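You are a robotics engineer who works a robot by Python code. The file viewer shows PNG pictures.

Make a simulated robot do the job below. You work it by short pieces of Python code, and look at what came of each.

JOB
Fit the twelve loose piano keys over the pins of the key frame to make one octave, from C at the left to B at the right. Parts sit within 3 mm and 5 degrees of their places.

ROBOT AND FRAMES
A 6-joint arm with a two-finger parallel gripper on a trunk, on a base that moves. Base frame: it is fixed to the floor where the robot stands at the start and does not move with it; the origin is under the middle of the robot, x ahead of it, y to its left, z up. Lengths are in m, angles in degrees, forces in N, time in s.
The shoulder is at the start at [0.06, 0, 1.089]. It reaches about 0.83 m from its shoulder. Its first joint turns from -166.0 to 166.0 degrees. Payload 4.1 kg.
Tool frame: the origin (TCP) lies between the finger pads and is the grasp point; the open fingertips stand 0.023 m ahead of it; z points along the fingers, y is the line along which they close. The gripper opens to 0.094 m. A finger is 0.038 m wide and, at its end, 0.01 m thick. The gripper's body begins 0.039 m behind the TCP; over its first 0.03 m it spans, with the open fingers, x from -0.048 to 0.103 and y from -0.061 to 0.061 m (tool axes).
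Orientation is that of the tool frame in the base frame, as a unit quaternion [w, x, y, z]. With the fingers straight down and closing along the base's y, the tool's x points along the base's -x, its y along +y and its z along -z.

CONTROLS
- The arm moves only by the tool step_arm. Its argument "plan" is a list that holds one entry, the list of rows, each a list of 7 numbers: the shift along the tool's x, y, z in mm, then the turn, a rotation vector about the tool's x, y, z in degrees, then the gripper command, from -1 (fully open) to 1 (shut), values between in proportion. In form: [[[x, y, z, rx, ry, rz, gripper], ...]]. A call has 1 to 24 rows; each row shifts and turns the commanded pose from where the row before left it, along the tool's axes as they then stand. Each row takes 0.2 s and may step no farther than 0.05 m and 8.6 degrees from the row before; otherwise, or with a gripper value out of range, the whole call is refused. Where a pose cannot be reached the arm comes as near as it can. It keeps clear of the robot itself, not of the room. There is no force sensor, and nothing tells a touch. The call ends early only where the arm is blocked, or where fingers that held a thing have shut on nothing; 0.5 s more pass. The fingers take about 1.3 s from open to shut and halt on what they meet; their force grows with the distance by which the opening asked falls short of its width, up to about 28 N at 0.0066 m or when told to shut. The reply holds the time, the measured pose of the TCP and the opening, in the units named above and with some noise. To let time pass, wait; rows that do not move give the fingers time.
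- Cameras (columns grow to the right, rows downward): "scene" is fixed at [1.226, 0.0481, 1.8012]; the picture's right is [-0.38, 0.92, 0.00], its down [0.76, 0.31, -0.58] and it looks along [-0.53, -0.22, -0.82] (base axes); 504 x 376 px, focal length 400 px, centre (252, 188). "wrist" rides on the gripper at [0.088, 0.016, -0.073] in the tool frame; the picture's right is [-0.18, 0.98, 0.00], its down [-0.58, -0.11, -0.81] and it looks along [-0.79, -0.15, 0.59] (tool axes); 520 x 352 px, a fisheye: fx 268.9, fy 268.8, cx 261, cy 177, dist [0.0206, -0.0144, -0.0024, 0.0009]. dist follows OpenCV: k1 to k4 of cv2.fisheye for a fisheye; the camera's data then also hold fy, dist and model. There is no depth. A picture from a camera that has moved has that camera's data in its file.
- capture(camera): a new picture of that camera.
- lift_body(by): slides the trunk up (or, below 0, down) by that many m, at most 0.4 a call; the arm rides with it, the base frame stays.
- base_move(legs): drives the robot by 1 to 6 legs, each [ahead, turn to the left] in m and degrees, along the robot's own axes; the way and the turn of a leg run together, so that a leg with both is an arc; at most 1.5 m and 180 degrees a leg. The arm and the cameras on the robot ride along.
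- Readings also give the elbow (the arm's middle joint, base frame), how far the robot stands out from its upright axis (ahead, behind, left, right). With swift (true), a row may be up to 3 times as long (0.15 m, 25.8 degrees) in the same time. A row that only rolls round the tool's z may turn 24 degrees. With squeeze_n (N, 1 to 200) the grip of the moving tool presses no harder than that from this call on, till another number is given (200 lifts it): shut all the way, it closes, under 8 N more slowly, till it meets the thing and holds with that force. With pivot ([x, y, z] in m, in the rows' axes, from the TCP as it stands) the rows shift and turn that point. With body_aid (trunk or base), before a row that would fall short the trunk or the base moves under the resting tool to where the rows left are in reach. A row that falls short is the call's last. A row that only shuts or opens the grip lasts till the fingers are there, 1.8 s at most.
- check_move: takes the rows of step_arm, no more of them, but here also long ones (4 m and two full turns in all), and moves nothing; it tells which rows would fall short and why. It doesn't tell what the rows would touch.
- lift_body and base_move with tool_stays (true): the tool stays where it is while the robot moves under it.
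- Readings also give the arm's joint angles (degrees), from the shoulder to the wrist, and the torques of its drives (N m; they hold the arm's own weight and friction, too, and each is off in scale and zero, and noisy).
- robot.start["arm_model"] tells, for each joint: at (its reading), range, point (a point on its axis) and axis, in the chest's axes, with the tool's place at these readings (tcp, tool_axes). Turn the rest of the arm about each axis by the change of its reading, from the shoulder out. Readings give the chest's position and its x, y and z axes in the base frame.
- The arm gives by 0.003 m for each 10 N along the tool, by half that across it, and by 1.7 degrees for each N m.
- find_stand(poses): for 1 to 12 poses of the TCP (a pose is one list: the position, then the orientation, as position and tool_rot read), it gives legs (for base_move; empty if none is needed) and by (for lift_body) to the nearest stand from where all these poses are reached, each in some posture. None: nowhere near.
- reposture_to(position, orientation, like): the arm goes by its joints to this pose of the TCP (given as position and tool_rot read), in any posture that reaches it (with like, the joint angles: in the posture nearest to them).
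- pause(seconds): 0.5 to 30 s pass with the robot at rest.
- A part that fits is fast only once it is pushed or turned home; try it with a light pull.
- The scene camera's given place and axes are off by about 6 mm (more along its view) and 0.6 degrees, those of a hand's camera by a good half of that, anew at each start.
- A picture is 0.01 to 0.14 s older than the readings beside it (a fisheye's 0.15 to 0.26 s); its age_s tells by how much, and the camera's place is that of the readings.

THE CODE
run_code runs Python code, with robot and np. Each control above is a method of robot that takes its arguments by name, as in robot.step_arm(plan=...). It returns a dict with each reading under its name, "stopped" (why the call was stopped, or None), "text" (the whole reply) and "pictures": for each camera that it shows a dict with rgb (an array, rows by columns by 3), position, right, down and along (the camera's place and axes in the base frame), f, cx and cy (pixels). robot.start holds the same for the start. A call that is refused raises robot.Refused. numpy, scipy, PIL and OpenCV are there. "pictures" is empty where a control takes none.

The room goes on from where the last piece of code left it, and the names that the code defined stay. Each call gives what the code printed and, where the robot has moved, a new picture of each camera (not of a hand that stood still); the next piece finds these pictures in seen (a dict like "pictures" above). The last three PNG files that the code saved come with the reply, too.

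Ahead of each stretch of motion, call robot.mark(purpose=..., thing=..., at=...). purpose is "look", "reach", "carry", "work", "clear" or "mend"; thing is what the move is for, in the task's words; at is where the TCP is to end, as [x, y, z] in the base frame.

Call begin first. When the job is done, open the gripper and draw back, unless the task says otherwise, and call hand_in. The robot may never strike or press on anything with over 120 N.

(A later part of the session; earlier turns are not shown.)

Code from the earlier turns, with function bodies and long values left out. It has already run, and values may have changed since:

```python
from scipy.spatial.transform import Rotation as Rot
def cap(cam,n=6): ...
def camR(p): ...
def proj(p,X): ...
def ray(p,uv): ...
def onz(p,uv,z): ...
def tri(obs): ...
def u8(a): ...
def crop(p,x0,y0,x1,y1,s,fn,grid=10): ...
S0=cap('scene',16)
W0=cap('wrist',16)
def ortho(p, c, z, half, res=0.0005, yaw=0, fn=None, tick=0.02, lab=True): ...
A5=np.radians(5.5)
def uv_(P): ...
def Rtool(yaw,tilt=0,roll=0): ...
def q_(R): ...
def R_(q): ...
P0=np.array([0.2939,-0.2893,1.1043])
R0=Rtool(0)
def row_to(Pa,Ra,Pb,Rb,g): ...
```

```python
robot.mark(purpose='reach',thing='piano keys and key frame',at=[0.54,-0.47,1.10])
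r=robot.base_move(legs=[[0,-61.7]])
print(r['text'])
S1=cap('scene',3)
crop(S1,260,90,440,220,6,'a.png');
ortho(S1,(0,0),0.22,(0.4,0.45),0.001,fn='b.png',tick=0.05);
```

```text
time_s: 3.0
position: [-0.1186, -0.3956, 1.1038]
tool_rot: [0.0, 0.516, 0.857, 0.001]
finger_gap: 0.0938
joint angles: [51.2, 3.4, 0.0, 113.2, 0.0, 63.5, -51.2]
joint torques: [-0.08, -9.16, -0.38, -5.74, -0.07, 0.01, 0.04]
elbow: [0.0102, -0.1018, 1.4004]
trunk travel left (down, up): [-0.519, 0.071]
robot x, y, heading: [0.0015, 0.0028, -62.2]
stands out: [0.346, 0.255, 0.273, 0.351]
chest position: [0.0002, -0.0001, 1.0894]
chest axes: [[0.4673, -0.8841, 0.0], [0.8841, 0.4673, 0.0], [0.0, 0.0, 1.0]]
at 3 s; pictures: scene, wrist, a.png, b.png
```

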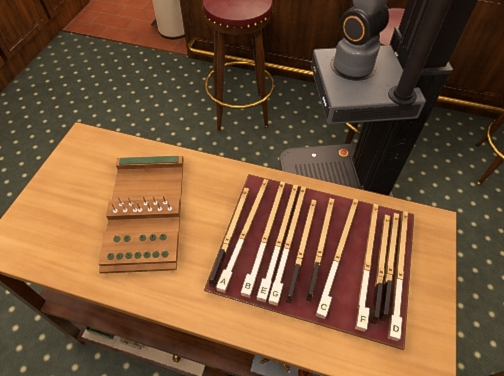

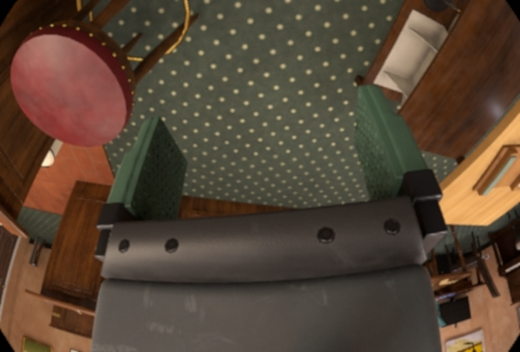

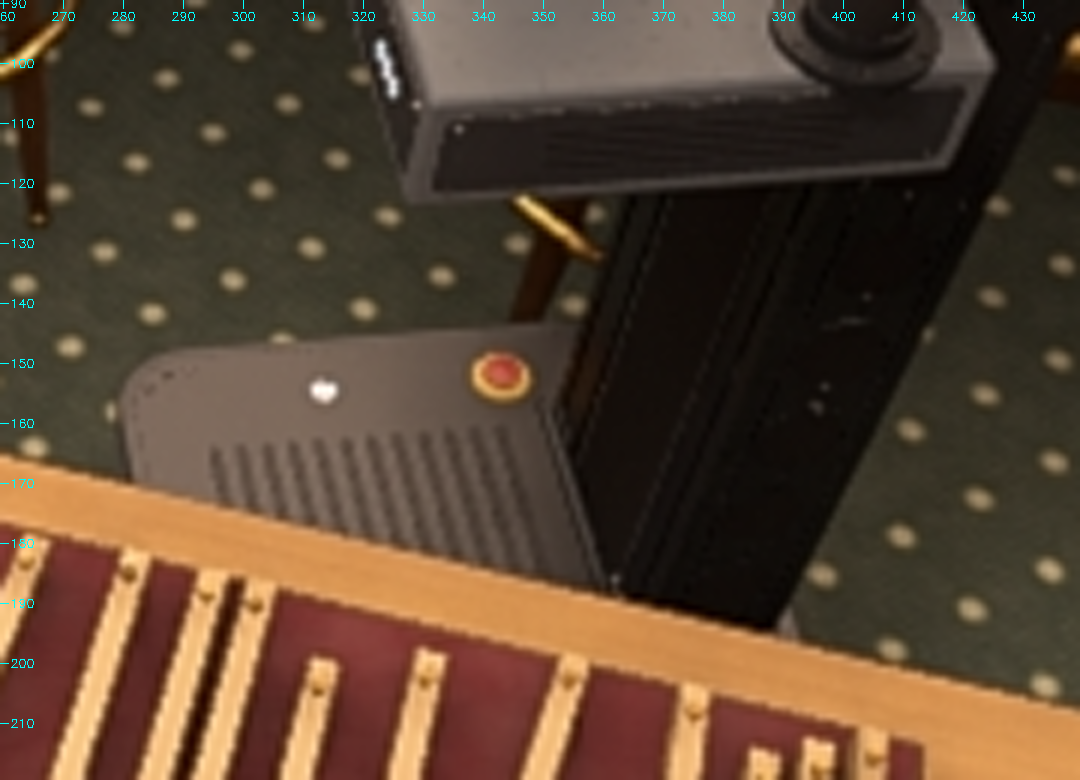

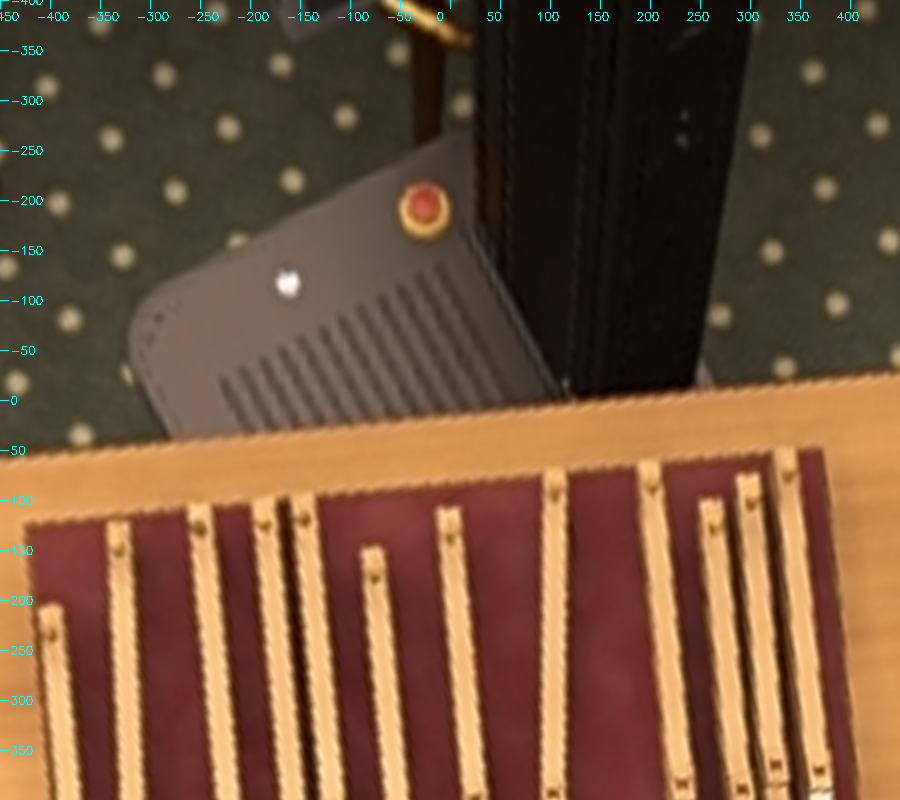

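```python
r=robot.base_move(legs=[[0.254,0],[0,67.4]])
print(r['text'])
W1=cap('wrist',10); W1['r']=r
print(uv_(np.array(r['chest position'])))
crop(W1,0,0,520,260,3,'a.png',grid=20);
```

```text
time_s: 7.8
position: [0.4407, -0.4816, 1.1034]
tool_rot: [0.0, -0.053, 0.999, 0.0]
finger_gap: 0.0938
joint angles: [51.2, 3.3, 0.0, 113.2, 0.0, 63.4, -51.2]
joint torques: [0.56, -9.43, -0.39, -5.44, 0.09, -0.06, -0.03]
elbow: [0.2165, -0.2565, 1.3991]
trunk travel left (down, up): [-0.519, 0.071]
robot x, y, heading: [0.1167, -0.2264, 6.1]
stands out: [0.346, 0.255, 0.274, 0.351]
chest position: [0.1185, -0.2259, 1.0884]
chest axes: [[0.9945, 0.1047, 0.0001], [-0.1047, 0.9945, 0.0], [-0.0001, 0.0, 1.0]]
[[-0.37269711 -0.23621772]]
at 8 s; pictures: scene, wrist, a.png
```

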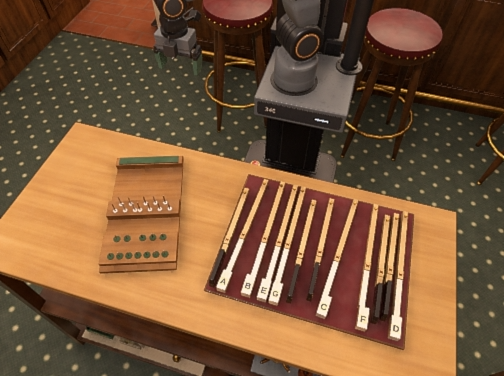

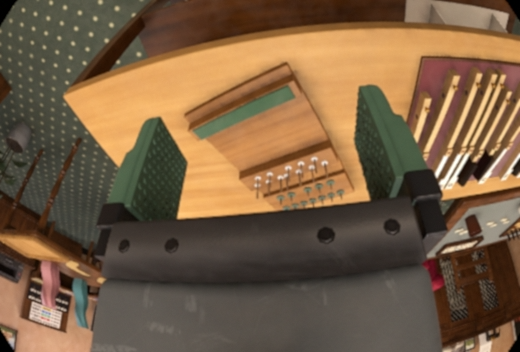

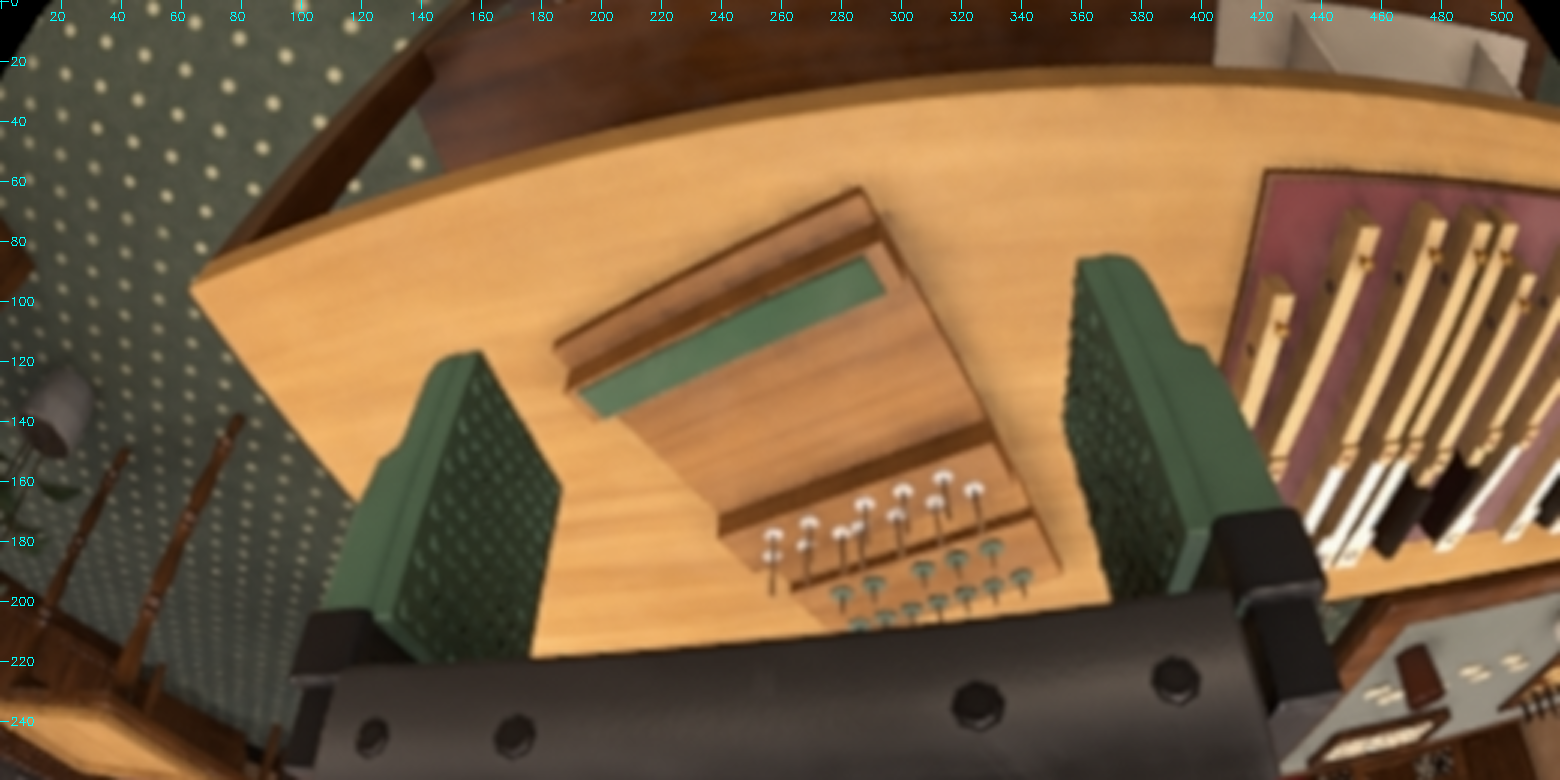

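```python
print('top edge',uv_(onz(W1,[(63,96),(150,63),(260,37),(380,27),(500,38)],0.812)))
print(tri([(S0,(248.5,174)),(W0,(315.5,121.7)),(W1,(421.5,56.5))]))
print(tri([(W0,(315.5,121.7)),(W1,(421.5,56.5))]))
X,e=tri([(W0,(62.5,167.5)),(W1,(62.5,96.5))]);print(X,e,uv_(X))
X,e=tri([(W0,(119,80.5)),(W1,(141,16.5))]);print('mid shelf/leg',X,e,uv_(X))
print(tri([(S0,(169.2,208)),(W1,(324,163))]))
print(tri([(S0,(114.6,210.3)),(W1,(256.7,185))]))
print(tri([(S0,(162.5,236.5)),(W1,(330,182.3))]))
```

```text
top edge [[ 1.56705357e-03 -9.18682910e-01]
 [-1.64634227e-03 -7.10495007e-01]
 [-3.57373892e-03 -5.35635251e-01]
 [-3.31982959e-03 -3.60952069e-01]
 [-4.65290437e-04 -1.18174946e-01]]
(array([ 0.53969356, -0.23902189,  0.81918186]), [array([ 2.  , -0.08]), array([-1.78,  0.84]), array([-1.6 ,  0.48])])
(array([ 0.53902986, -0.23562601,  0.81819879]), [array([-0.01, -0.01]), array([0.01, 0.01])])
[ 0.55754317 -0.87362953  0.81047317] [array([0.26, 0.08]), array([-0.33, -0.15])] [[ 0.00224267 -0.92304566]]
mid shelf/leg [ 0.55837594 -0.83523636  0.43493151] [array([0.11, 0.06]), array([-0.12, -0.08])] [[ 0.00675143 -0.88490906]]
(array([ 0.75919626, -0.38914601,  0.85280915]), [array([1.84, 0.2 ]), array([-2.32,  1.2 ])])
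(array([ 0.82477909, -0.52593487,  0.85216604]), [array([1.87, 0.65]), array([-2.11,  1.3 ])])
(array([ 0.84098508, -0.36563328,  0.8426838 ]), [array([2.05, 0.22]), array([-2.19,  1.13])])
at 8 s; pictures: none, as the robot has not moved
```

```python
r=robot.base_move(legs=[[0.105,0]])
print(r['text'])
W2=cap('wrist',12); W2['r']=r
S2=cap('scene',4)
print(uv_(np.array(r['chest position'])))
crop(W2,160,0,380,215,6,'a.png');
```

```text
time_s: 9.1
position: [0.5438, -0.4714, 1.1051]
tool_rot: [0.0, -0.053, 0.999, 0.0]
finger_gap: 0.0938
joint angles: [51.2, 3.3, 0.0, 113.2, 0.0, 63.5, -51.2]
joint torques: [0.5, -8.96, -0.55, -5.58, 0.14, -0.16, -0.03]
elbow: [0.324, -0.2458, 1.3999]
trunk travel left (down, up): [-0.519, 0.071]
robot x, y, heading: [0.2237, -0.2151, 5.9]
stands out: [0.345, 0.26, 0.274, 0.351]
chest position: [0.2226, -0.2145, 1.0898]
chest axes: [[0.9944, 0.1055, 0.001], [-0.1055, 0.9944, 0.0], [-0.001, -0.0001, 1.0]]
[[-0.26798372 -0.23484775]]
at 9 s; pictures: scene, wrist, a.png
```

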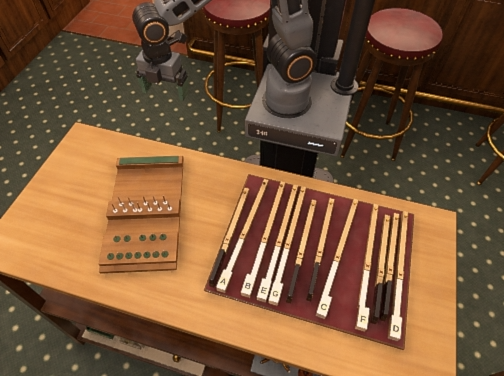

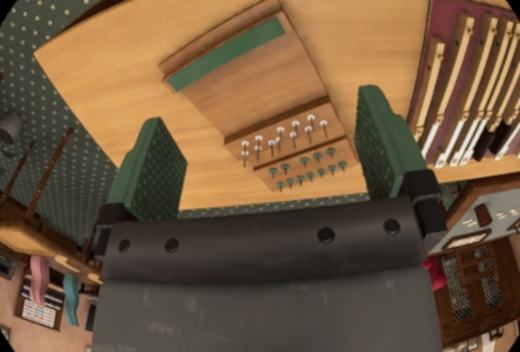

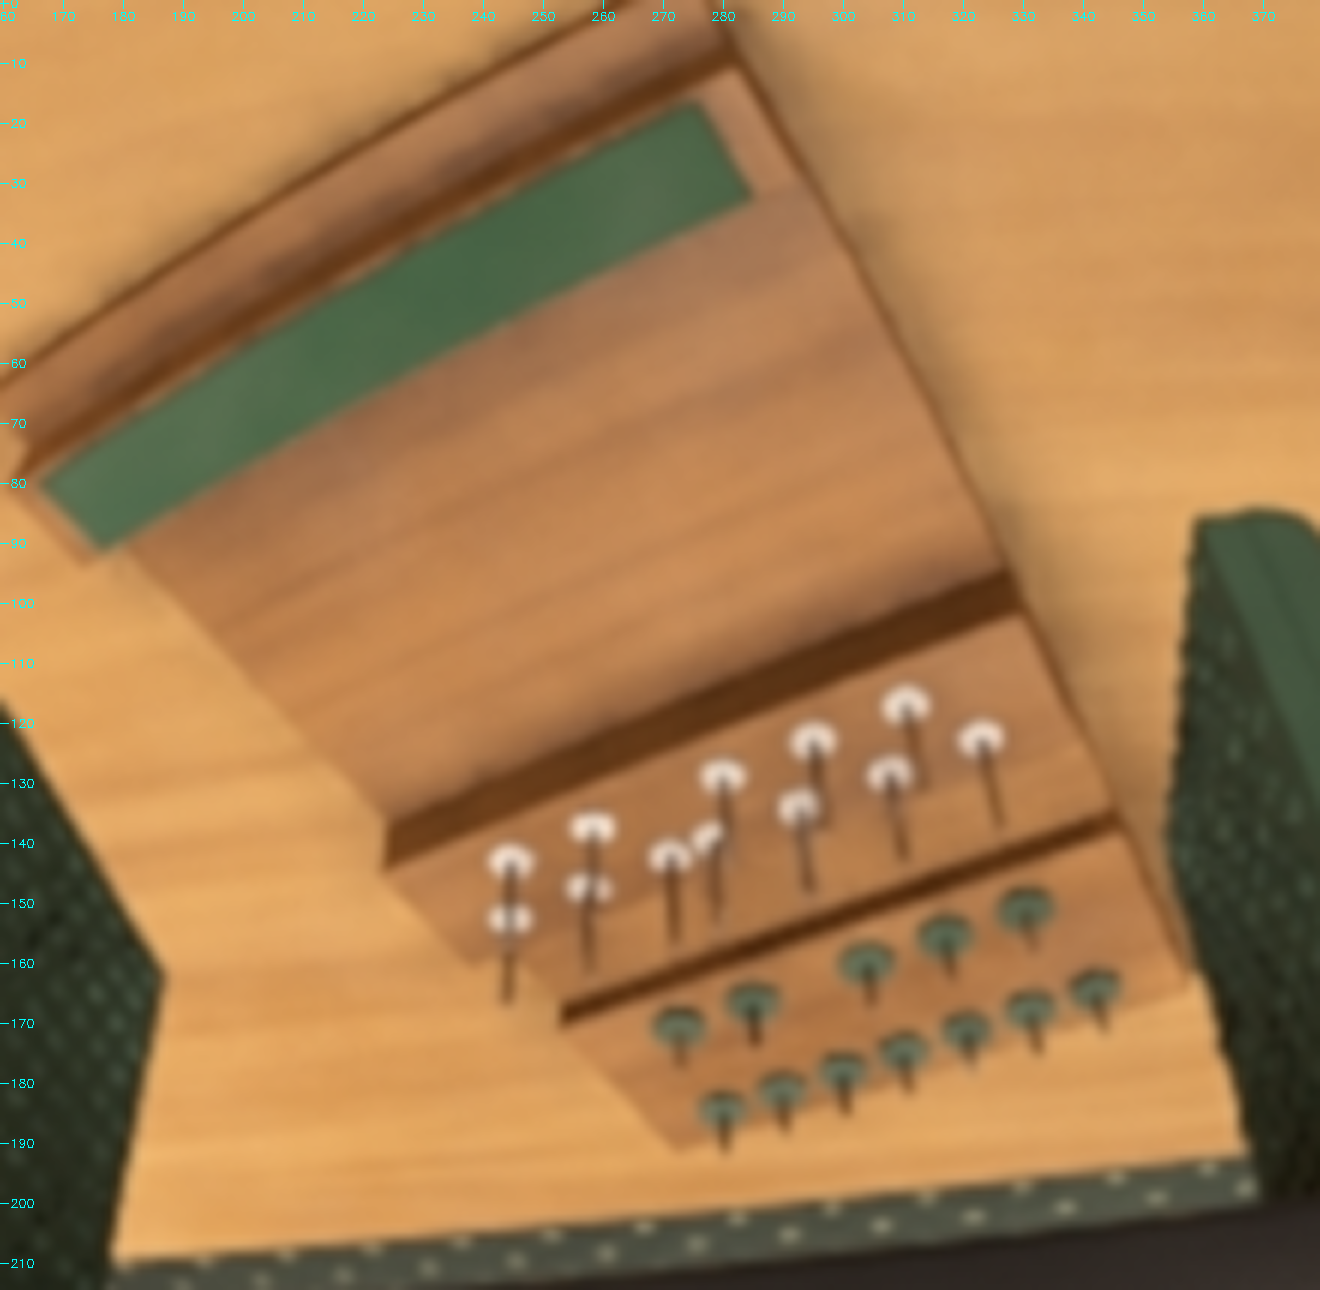

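```python
from scipy.spatial.transform import Slerp
CMD={'P':np.array([0.5441,-0.4716,1.1048]),'R':Rtool(6.05),'g':-1.0}
LOG=[]
def gw(w): return float(np.clip(1-2*w/0.094,-1,1))
def make_rows(wps,w=None,vmax=0.04,acc=0.014,rad=0.03,gspan=(0,1),rmax=6.0,endv=None):
    # wps: list of (P,R); rounded polyline with eased speed; vmax, acc per row
    Ps=[CMD['P']]+[np.array(p,float) for p,_ in wps]; Rs=[CMD['R']]+[R for _,R in wps]
    pts=[Ps[0]]; par=[0.0]
    for i in range(1,len(Ps)-1):
        a,b,c=Ps[i-1],Ps[i],Ps[i+1]; la=np.linalg.norm(b-a); lc=np.linalg.norm(c-b)
        rr=rad[i-1] if hasattr(rad,'__len__') else rad
        ra=min(rr,la*0.5); rc=min(rr,lc*0.5)
        p0=b+(a-b)*ra/la; p1=b+(c-b)*rc/lc
        for t in np.linspace(0,1,20):
            pts.append((1-t)**2*p0+2*t*(1-t)*b+t*t*p1); par.append((1-t)**2*(i-ra/la)+2*t*(1-t)*i+t*t*(i+rc/lc))
    pts.append(Ps[-1]); par.append(len(Ps)-1.0)
    pts=np.array(pts); par=np.array(par)
    s=np.r_[0,np.cumsum(np.linalg.norm(np.diff(pts,axis=0),axis=1)+1e-9)]; L=s[-1]
    sl=Slerp(np.arange(len(Rs)),Rot.concatenate(Rs))
    n=1
    while True:
        k=np.arange(n); v=np.minimum(vmax,np.minimum(acc*(k+0.6),(endv or acc)*(n-1-k+0.6)))
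        if v.sum()>=L:
            ss=np.cumsum(v)/v.sum()*L
            Rr=sl(np.clip(np.interp(np.r_[0,ss],s,par),0,len(Rs)-1))
            if np.degrees((Rr[:-1].inv()*Rr[1:]).magnitude()).max()<=rmax: break
        n+=1
    g0=CMD['g']; g1=g0 if w is None else gw(w)
    rows=[];Pa,Ra=CMD['P'],CMD['R']
    for j,x in enumerate(ss):
        Pb=np.array([np.interp(x,s,pts[:,k]) for k in range(3)]); Rb=Rr[j+1]
        g=g1 if j/n>=gspan[0] else g0
        rows.append(row_to(Pa,Ra,Pb,Rb,g)); Pa,Ra=Pb,Rb
    return rows,Pa,Ra,g1
def report(r):
    dP=(np.array(r['position'])-CMD['P'])*1000; dR=(R_(r['tool_rot'])*CMD['R'].inv()).as_rotvec(degrees=True)
    LOG.append(dict(P=CMD['P'].copy(),R=CMD['R'],r={k:v for k,v in r.items() if k!='pictures'}))
    print('t',r['time_s'],'pos',r['position'],'dP',dP.round(1),'dR',dR.round(2),'gap',r['finger_gap'],'stopped',r['stopped'],'\n   q',r['joint angles'],'tq',r['joint torques'],'chest',r['chest position'])
def go(wps,w=None,extra=None,**kw):
    rows,P,R,g=make_rows(wps,w,**kw)
    assert len(rows)<=24,len(rows)
    c=robot.check_move(plan=[rows])
    assert 'every row is in reach' in c['text'],c['text']
    r=robot.step_arm(plan=[rows],**(extra or {}))
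    CMD.update(P=P,R=R,g=g); report(r)
    if r['stopped']: print(r['text'])
    return r
def grip(w,**kw):
    r=robot.step_arm(plan=[[[0,0,0,0,0,0,gw(w)]]],**kw); CMD['g']=gw(w); report(r); return r
VIEWS=[]
def view(name,n=10):
    p=cap('wrist',n); p['name']=name; p['cmdP']=CMD['P'].copy(); p['cmdR']=CMD['R']; p['r']=LOG[-1]['r']; VIEWS.append(p); return p
robot.mark(purpose='reach',thing='piano key C',at=[0.75,0.085,0.85])
r=go([([0.655,-0.15,1.01],Rtool(3))])
print(r['text'], r['pictures'].keys())
W3=view('mid')
crop(W3,0,0,520,230,3,'a.png',grid=20);
```

```text
t 11.9 pos [0.6553, -0.1509, 1.0094] dP [ 0.3 -0.9 -0.6] dR [-0.23 -0.01 -0.02] gap 0.0938 stopped None 
   q [-2.8, 12.8, 0.0, 119.3, -0.3, 48.1, 6.0] tq [0.27, -10.42, -0.3, -5.02, 0.13, -0.09, 0.01] chest [0.2232, -0.2141, 1.0895]
time_s: 11.9
position: [0.6553, -0.1509, 1.0094]
tool_rot: [0.0, -0.026, 1.0, -0.002]
finger_gap: 0.0938
joint angles: [-2.8, 12.8, 0.0, 119.3, -0.3, 48.1, 6.0]
joint torques: [0.27, -10.42, -0.3, -5.02, 0.13, -0.09, 0.01]
elbow: [0.3867, -0.1936, 1.3841]
joints allow a turn about the tool's z of: [160.0, -170.0]
trunk travel left (down, up): [-0.519, 0.071]
robot x, y, heading: [0.2235, -0.2152, 5.9]
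stands out: [0.487, 0.26, 0.274, 0.268]
chest position: [0.2232, -0.2141, 1.0895]
chest axes: [[0.9944, 0.1055, 0.0], [-0.1055, 0.9944, 0.0], [0.0, 0.0, 1.0]] dict_keys([])
at 12 s; pictures: scene, wrist, a.png
```

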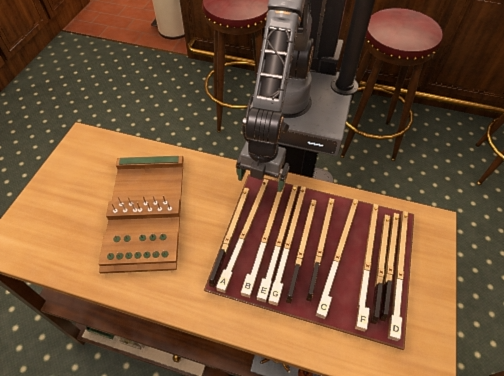

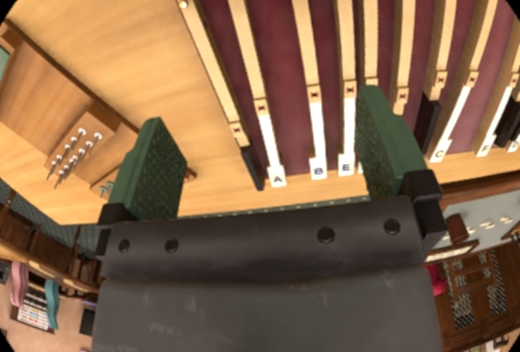

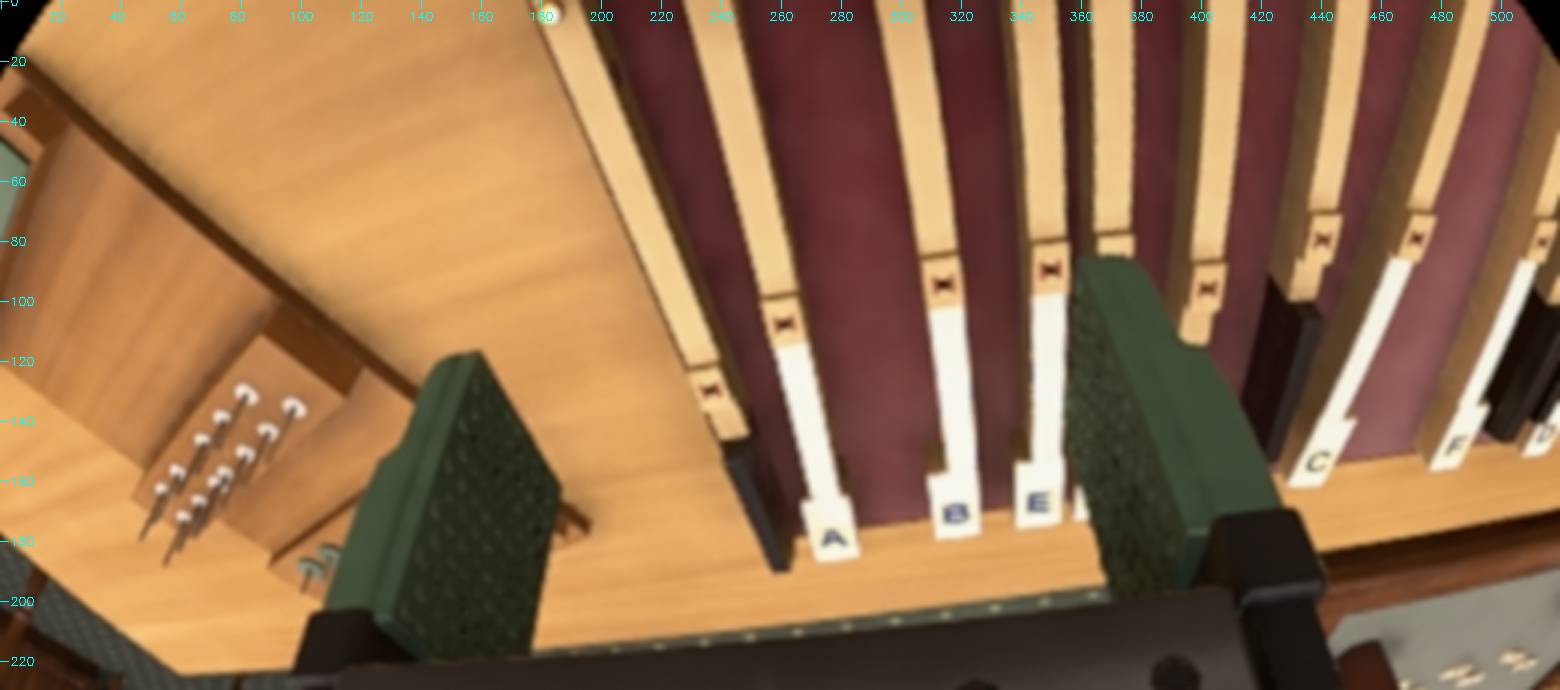

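```python
names=['b1','A','B','E','G','b2','b3','C','F','b4','b5','D']
sp=[(192,447),(289,418),(418,441),(504,462),(555,476),(634,534),(749,523),(855,553),(1037,605),(1118,642),(1172,628),(1233,658)]
SH={n:np.array([195+(x+.5)/6-.5,165+(y+.5)/6-.5]) for n,(x,y) in zip(names,sp)}
w3={'b1':(711,389),'A':(784,323),'B':(943,284),'E':(1050,269),'b2':(1208,288),'b3':(1323,239),'C':(1416,238),'F':(1543,242)}
for n,(x,y) in w3.items():
    print(n,tri([(S0,SH[n]),(W3,np.array([(x+.5)/3-.5,(y+.5)/3-.5]))]))
print('B washer',tri([(W1,(324,163)),(W2,(322.9,122.7)),(W3,(97.5,135.7))]))
print('A# washer',tri([(W1,(313.7,159.3)),(W2,(310.4,117.1)),(W3,(81.5,131))]))
print('B washer scene',tri([(S0,(169.2,208)),(W2,(322.9,122.7)),(W3,(97.5,135.7))]))
print('C tip',tri([(W1,(256.8,198)),(W2,(243.8,167)),(W3,(54.7,188))]))
```

```text
b1 (array([ 0.78687384, -0.20172361,  0.84835259]), [array([1.44, 0.7 ]), array([-3.41,  0.99])])
A (array([ 0.7567312 , -0.1678103 ,  0.84879198]), [array([1.36, 0.49]), array([-3.37,  0.98])])
B (array([ 0.74479956, -0.1096459 ,  0.84922749]), [array([1.6 , 0.25]), array([-3.87,  1.13])])
E (array([ 0.73998663, -0.07084697,  0.85009814]), [array([1.54, 0.04]), array([-3.61,  1.05])])
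b2 (array([ 0.75050291, -0.00666782,  0.84993459]), [array([ 1.6 , -0.23]), array([-3.43,  0.94])])
b3 (array([0.7261495 , 0.03776182, 0.85051059]), [array([ 1.53, -0.46]), array([-3.32,  0.91])])
C (array([0.72240639, 0.0838812 , 0.85076727]), [array([ 1.39, -0.58]), array([-2.86,  0.75])])
F (array([0.71635974, 0.1617086 , 0.85120172]), [array([ 1.26, -0.74]), array([-2.34,  0.56])])
B washer (array([ 0.75766966, -0.38562343,  0.85150245]), [array([-0.56,  0.11]), array([0.62, 1.05]), array([-0.09, -1.45])])
A# washer (array([ 0.74437427, -0.40700935,  0.85155846]), [array([-0.64, -0.11]), array([0.76, 1.05]), array([-0.13, -1.09])])
B washer scene (array([ 0.75954089, -0.38966081,  0.85085666]), [array([1.74, 0.61]), array([-1.93,  1.7 ]), array([-1.37, -0.41])])
C tip (array([ 0.82323767, -0.52241034,  0.88345468]), [array([-0.8 ,  0.33]), array([1.  , 0.54]), array([-0.1 , -0.96])])
at 12 s; pictures: none, as the robot has not moved
```

```python
r=go([([0.71,0.085,0.93],Rtool(0))])
W4=view('aboveC')
crop(W4,0,0,520,230,3,'a.png',grid=20);
crop(W4,210,50,330,200,8,'b.png');
```

```text
t 14.1 pos [0.7117, 0.0868, 0.929] dP [ 1.7  1.8 -1. ] dR [-0.23  0.11 -0.  ] gap 0.0938 stopped None 
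   q [-28.4, 42.6, 0.0, 87.2, -0.1, 50.3, 34.5] tq [0.18, -16.79, -0.28, -4.78, 0.1, -0.12, -0.01] chest [0.2233, -0.214, 1.0895]
at 14 s; pictures: scene, wrist, a.png, b.png
```

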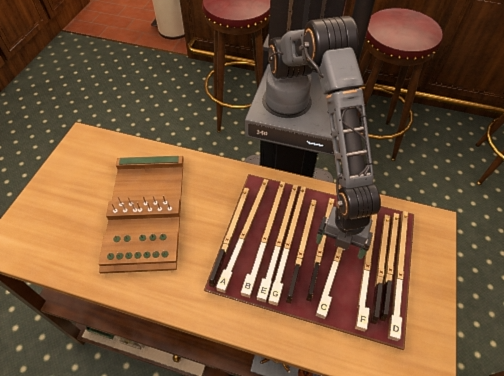

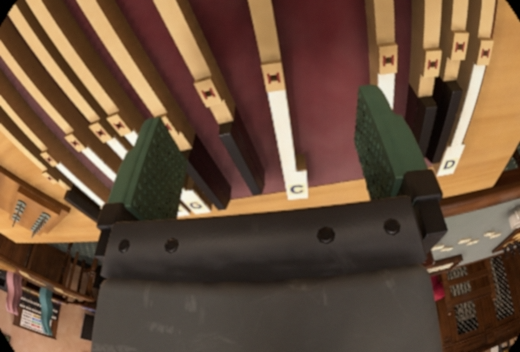

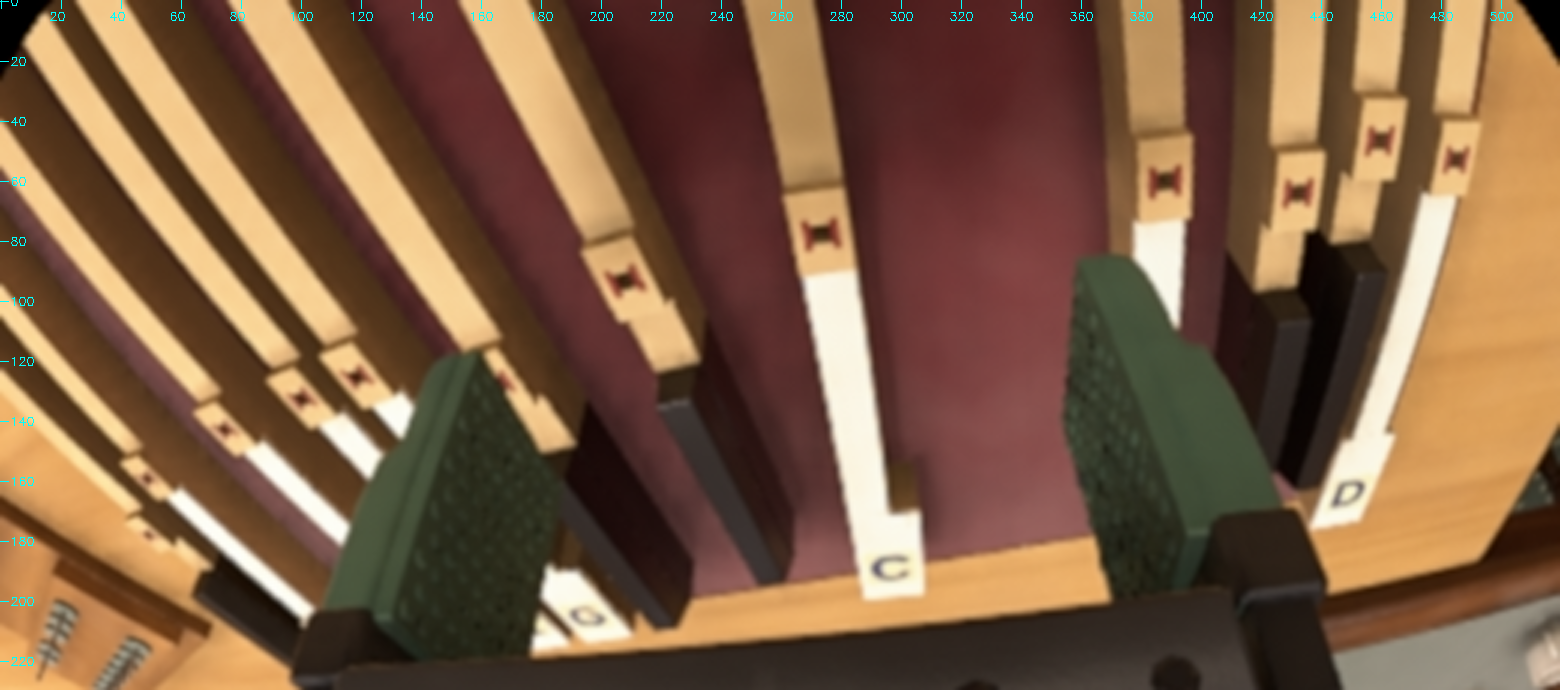

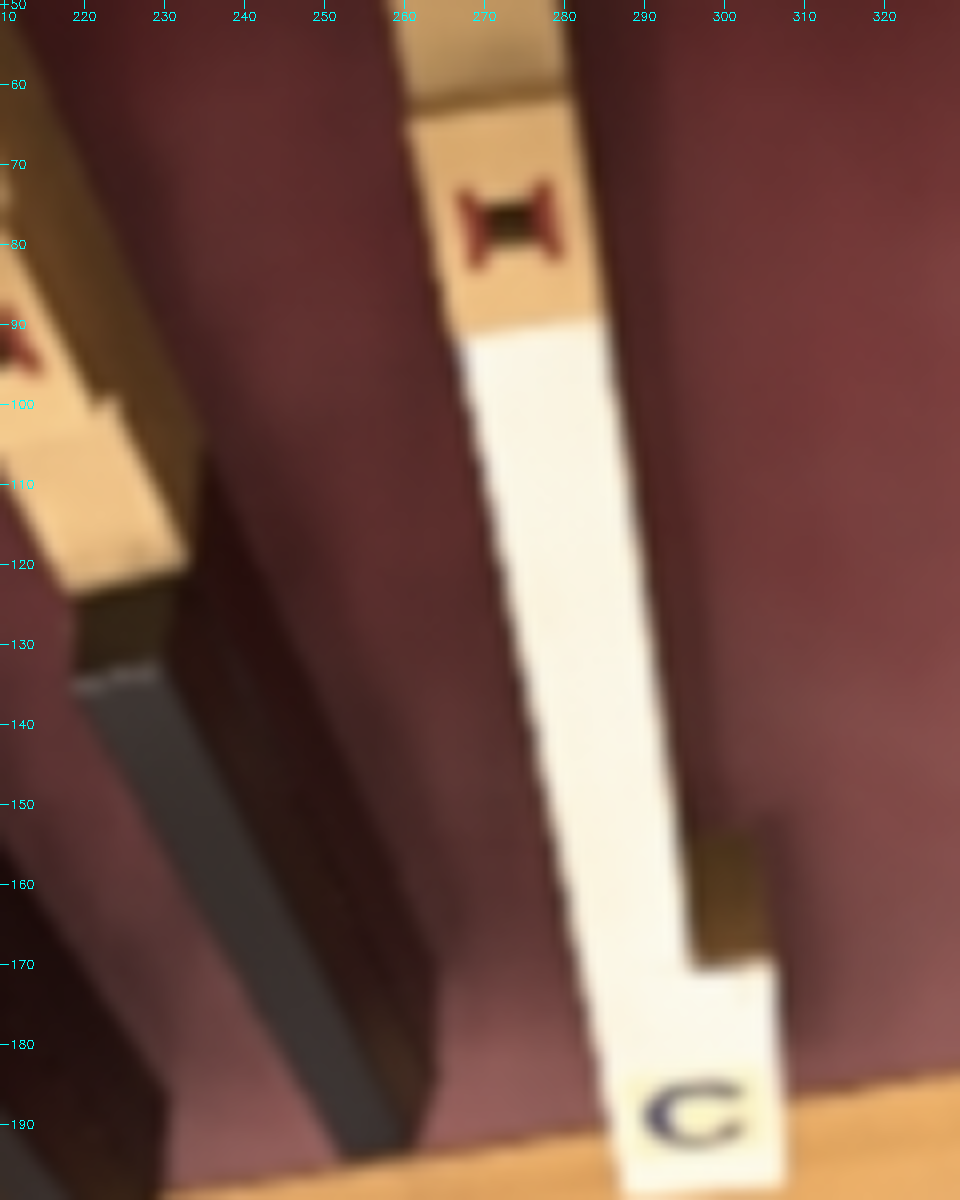

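```python
W0['r']=robot.start
for p in (W0,W1,W2,W3,W4):
    R=R_(p['r']['tool_rot']); print((R.inv().apply(p['position']-np.array(p['r']['position']))*1000).round(2),(R.inv()*Rot.from_matrix(camR(p))).as_rotvec(degrees=True).round(3))
AM=robot.start['arm_model']
def fk(r):
    q=np.array(r['joint angles'])-np.array(AM['at']); P=np.array(AM['tcp']); R=Rot.from_matrix(np.array(AM['tool_axes']).T)
    for j in range(6,-1,-1):
        ax=np.array(AM['axis'][j]); 
        if not ax.any(): continue
        Q=Rot.from_rotvec(ax/np.linalg.norm(ax)*np.radians(q[j])); c=np.array(AM['point'][j]); P=Q.apply(P-c)+c; R=Q*R
    C=Rot.from_matrix(np.array(r['chest axes']).T)
    return C.apply(P)+np.array(r['chest position']),C*R
for p in (W0,W1,W2,W3,W4):
    P,R=fk(p['r']); print('fk-read',((P-p['r']['position'])*1000).round(2),(R*R_(p['r']['tool_rot']).inv()).as_rotvec(degrees=True).round(2),(R.inv().apply(p['position']-P)*1000).round(2),(R.inv()*Rot.from_matrix(camR(p))).as_rotvec(degrees=True).round(3))
crop(W4,350,10,510,180,7,'a.png'); crop(W4,255,55,295,100,20,'b.png',grid=5)
crop(W3,30,100,130,200,10,'c.png');
```

```text
[ 86.8  16.7 -72.7] [-38.774 -46.85   92.374]
[ 86.09  16.9  -72.  ] [-38.768 -46.828  92.385]
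[ 86.2   15.91 -70.3 ] [-38.852 -46.796  92.346]
[ 85.21  17.36 -73.16] [-38.679 -46.754  92.221]
[ 87.34  16.11 -71.39] [-38.863 -46.666  92.283]
fk-read [ 1.16 -0.73  1.57] [-0.09 -0.06 -0.  ] [ 87.88  17.32 -71.25] [-38.782 -46.737  92.428]
fk-read [-0.33 -2.   -0.25] [-0.08 -0.08 -0.07] [ 85.49  18.65 -72.38] [-38.791 -46.682  92.382]
fk-read [ 0.64 -0.32 -0.29] [-0.   -0.06 -0.02] [ 86.74  16.26 -70.68] [-38.815 -46.738  92.343]
fk-read [1.2  0.7  0.56] [-0.03  0.16  0.08] [ 86.62  16.82 -72.35] [-38.807 -46.894  92.261]
fk-read [-0.21 -0.66  0.94] [ 0.1  -0.08  0.02] [ 87.02  16.92 -70.56] [-38.716 -46.687  92.268]
at 14 s; pictures: a.png, b.png, c.png
```

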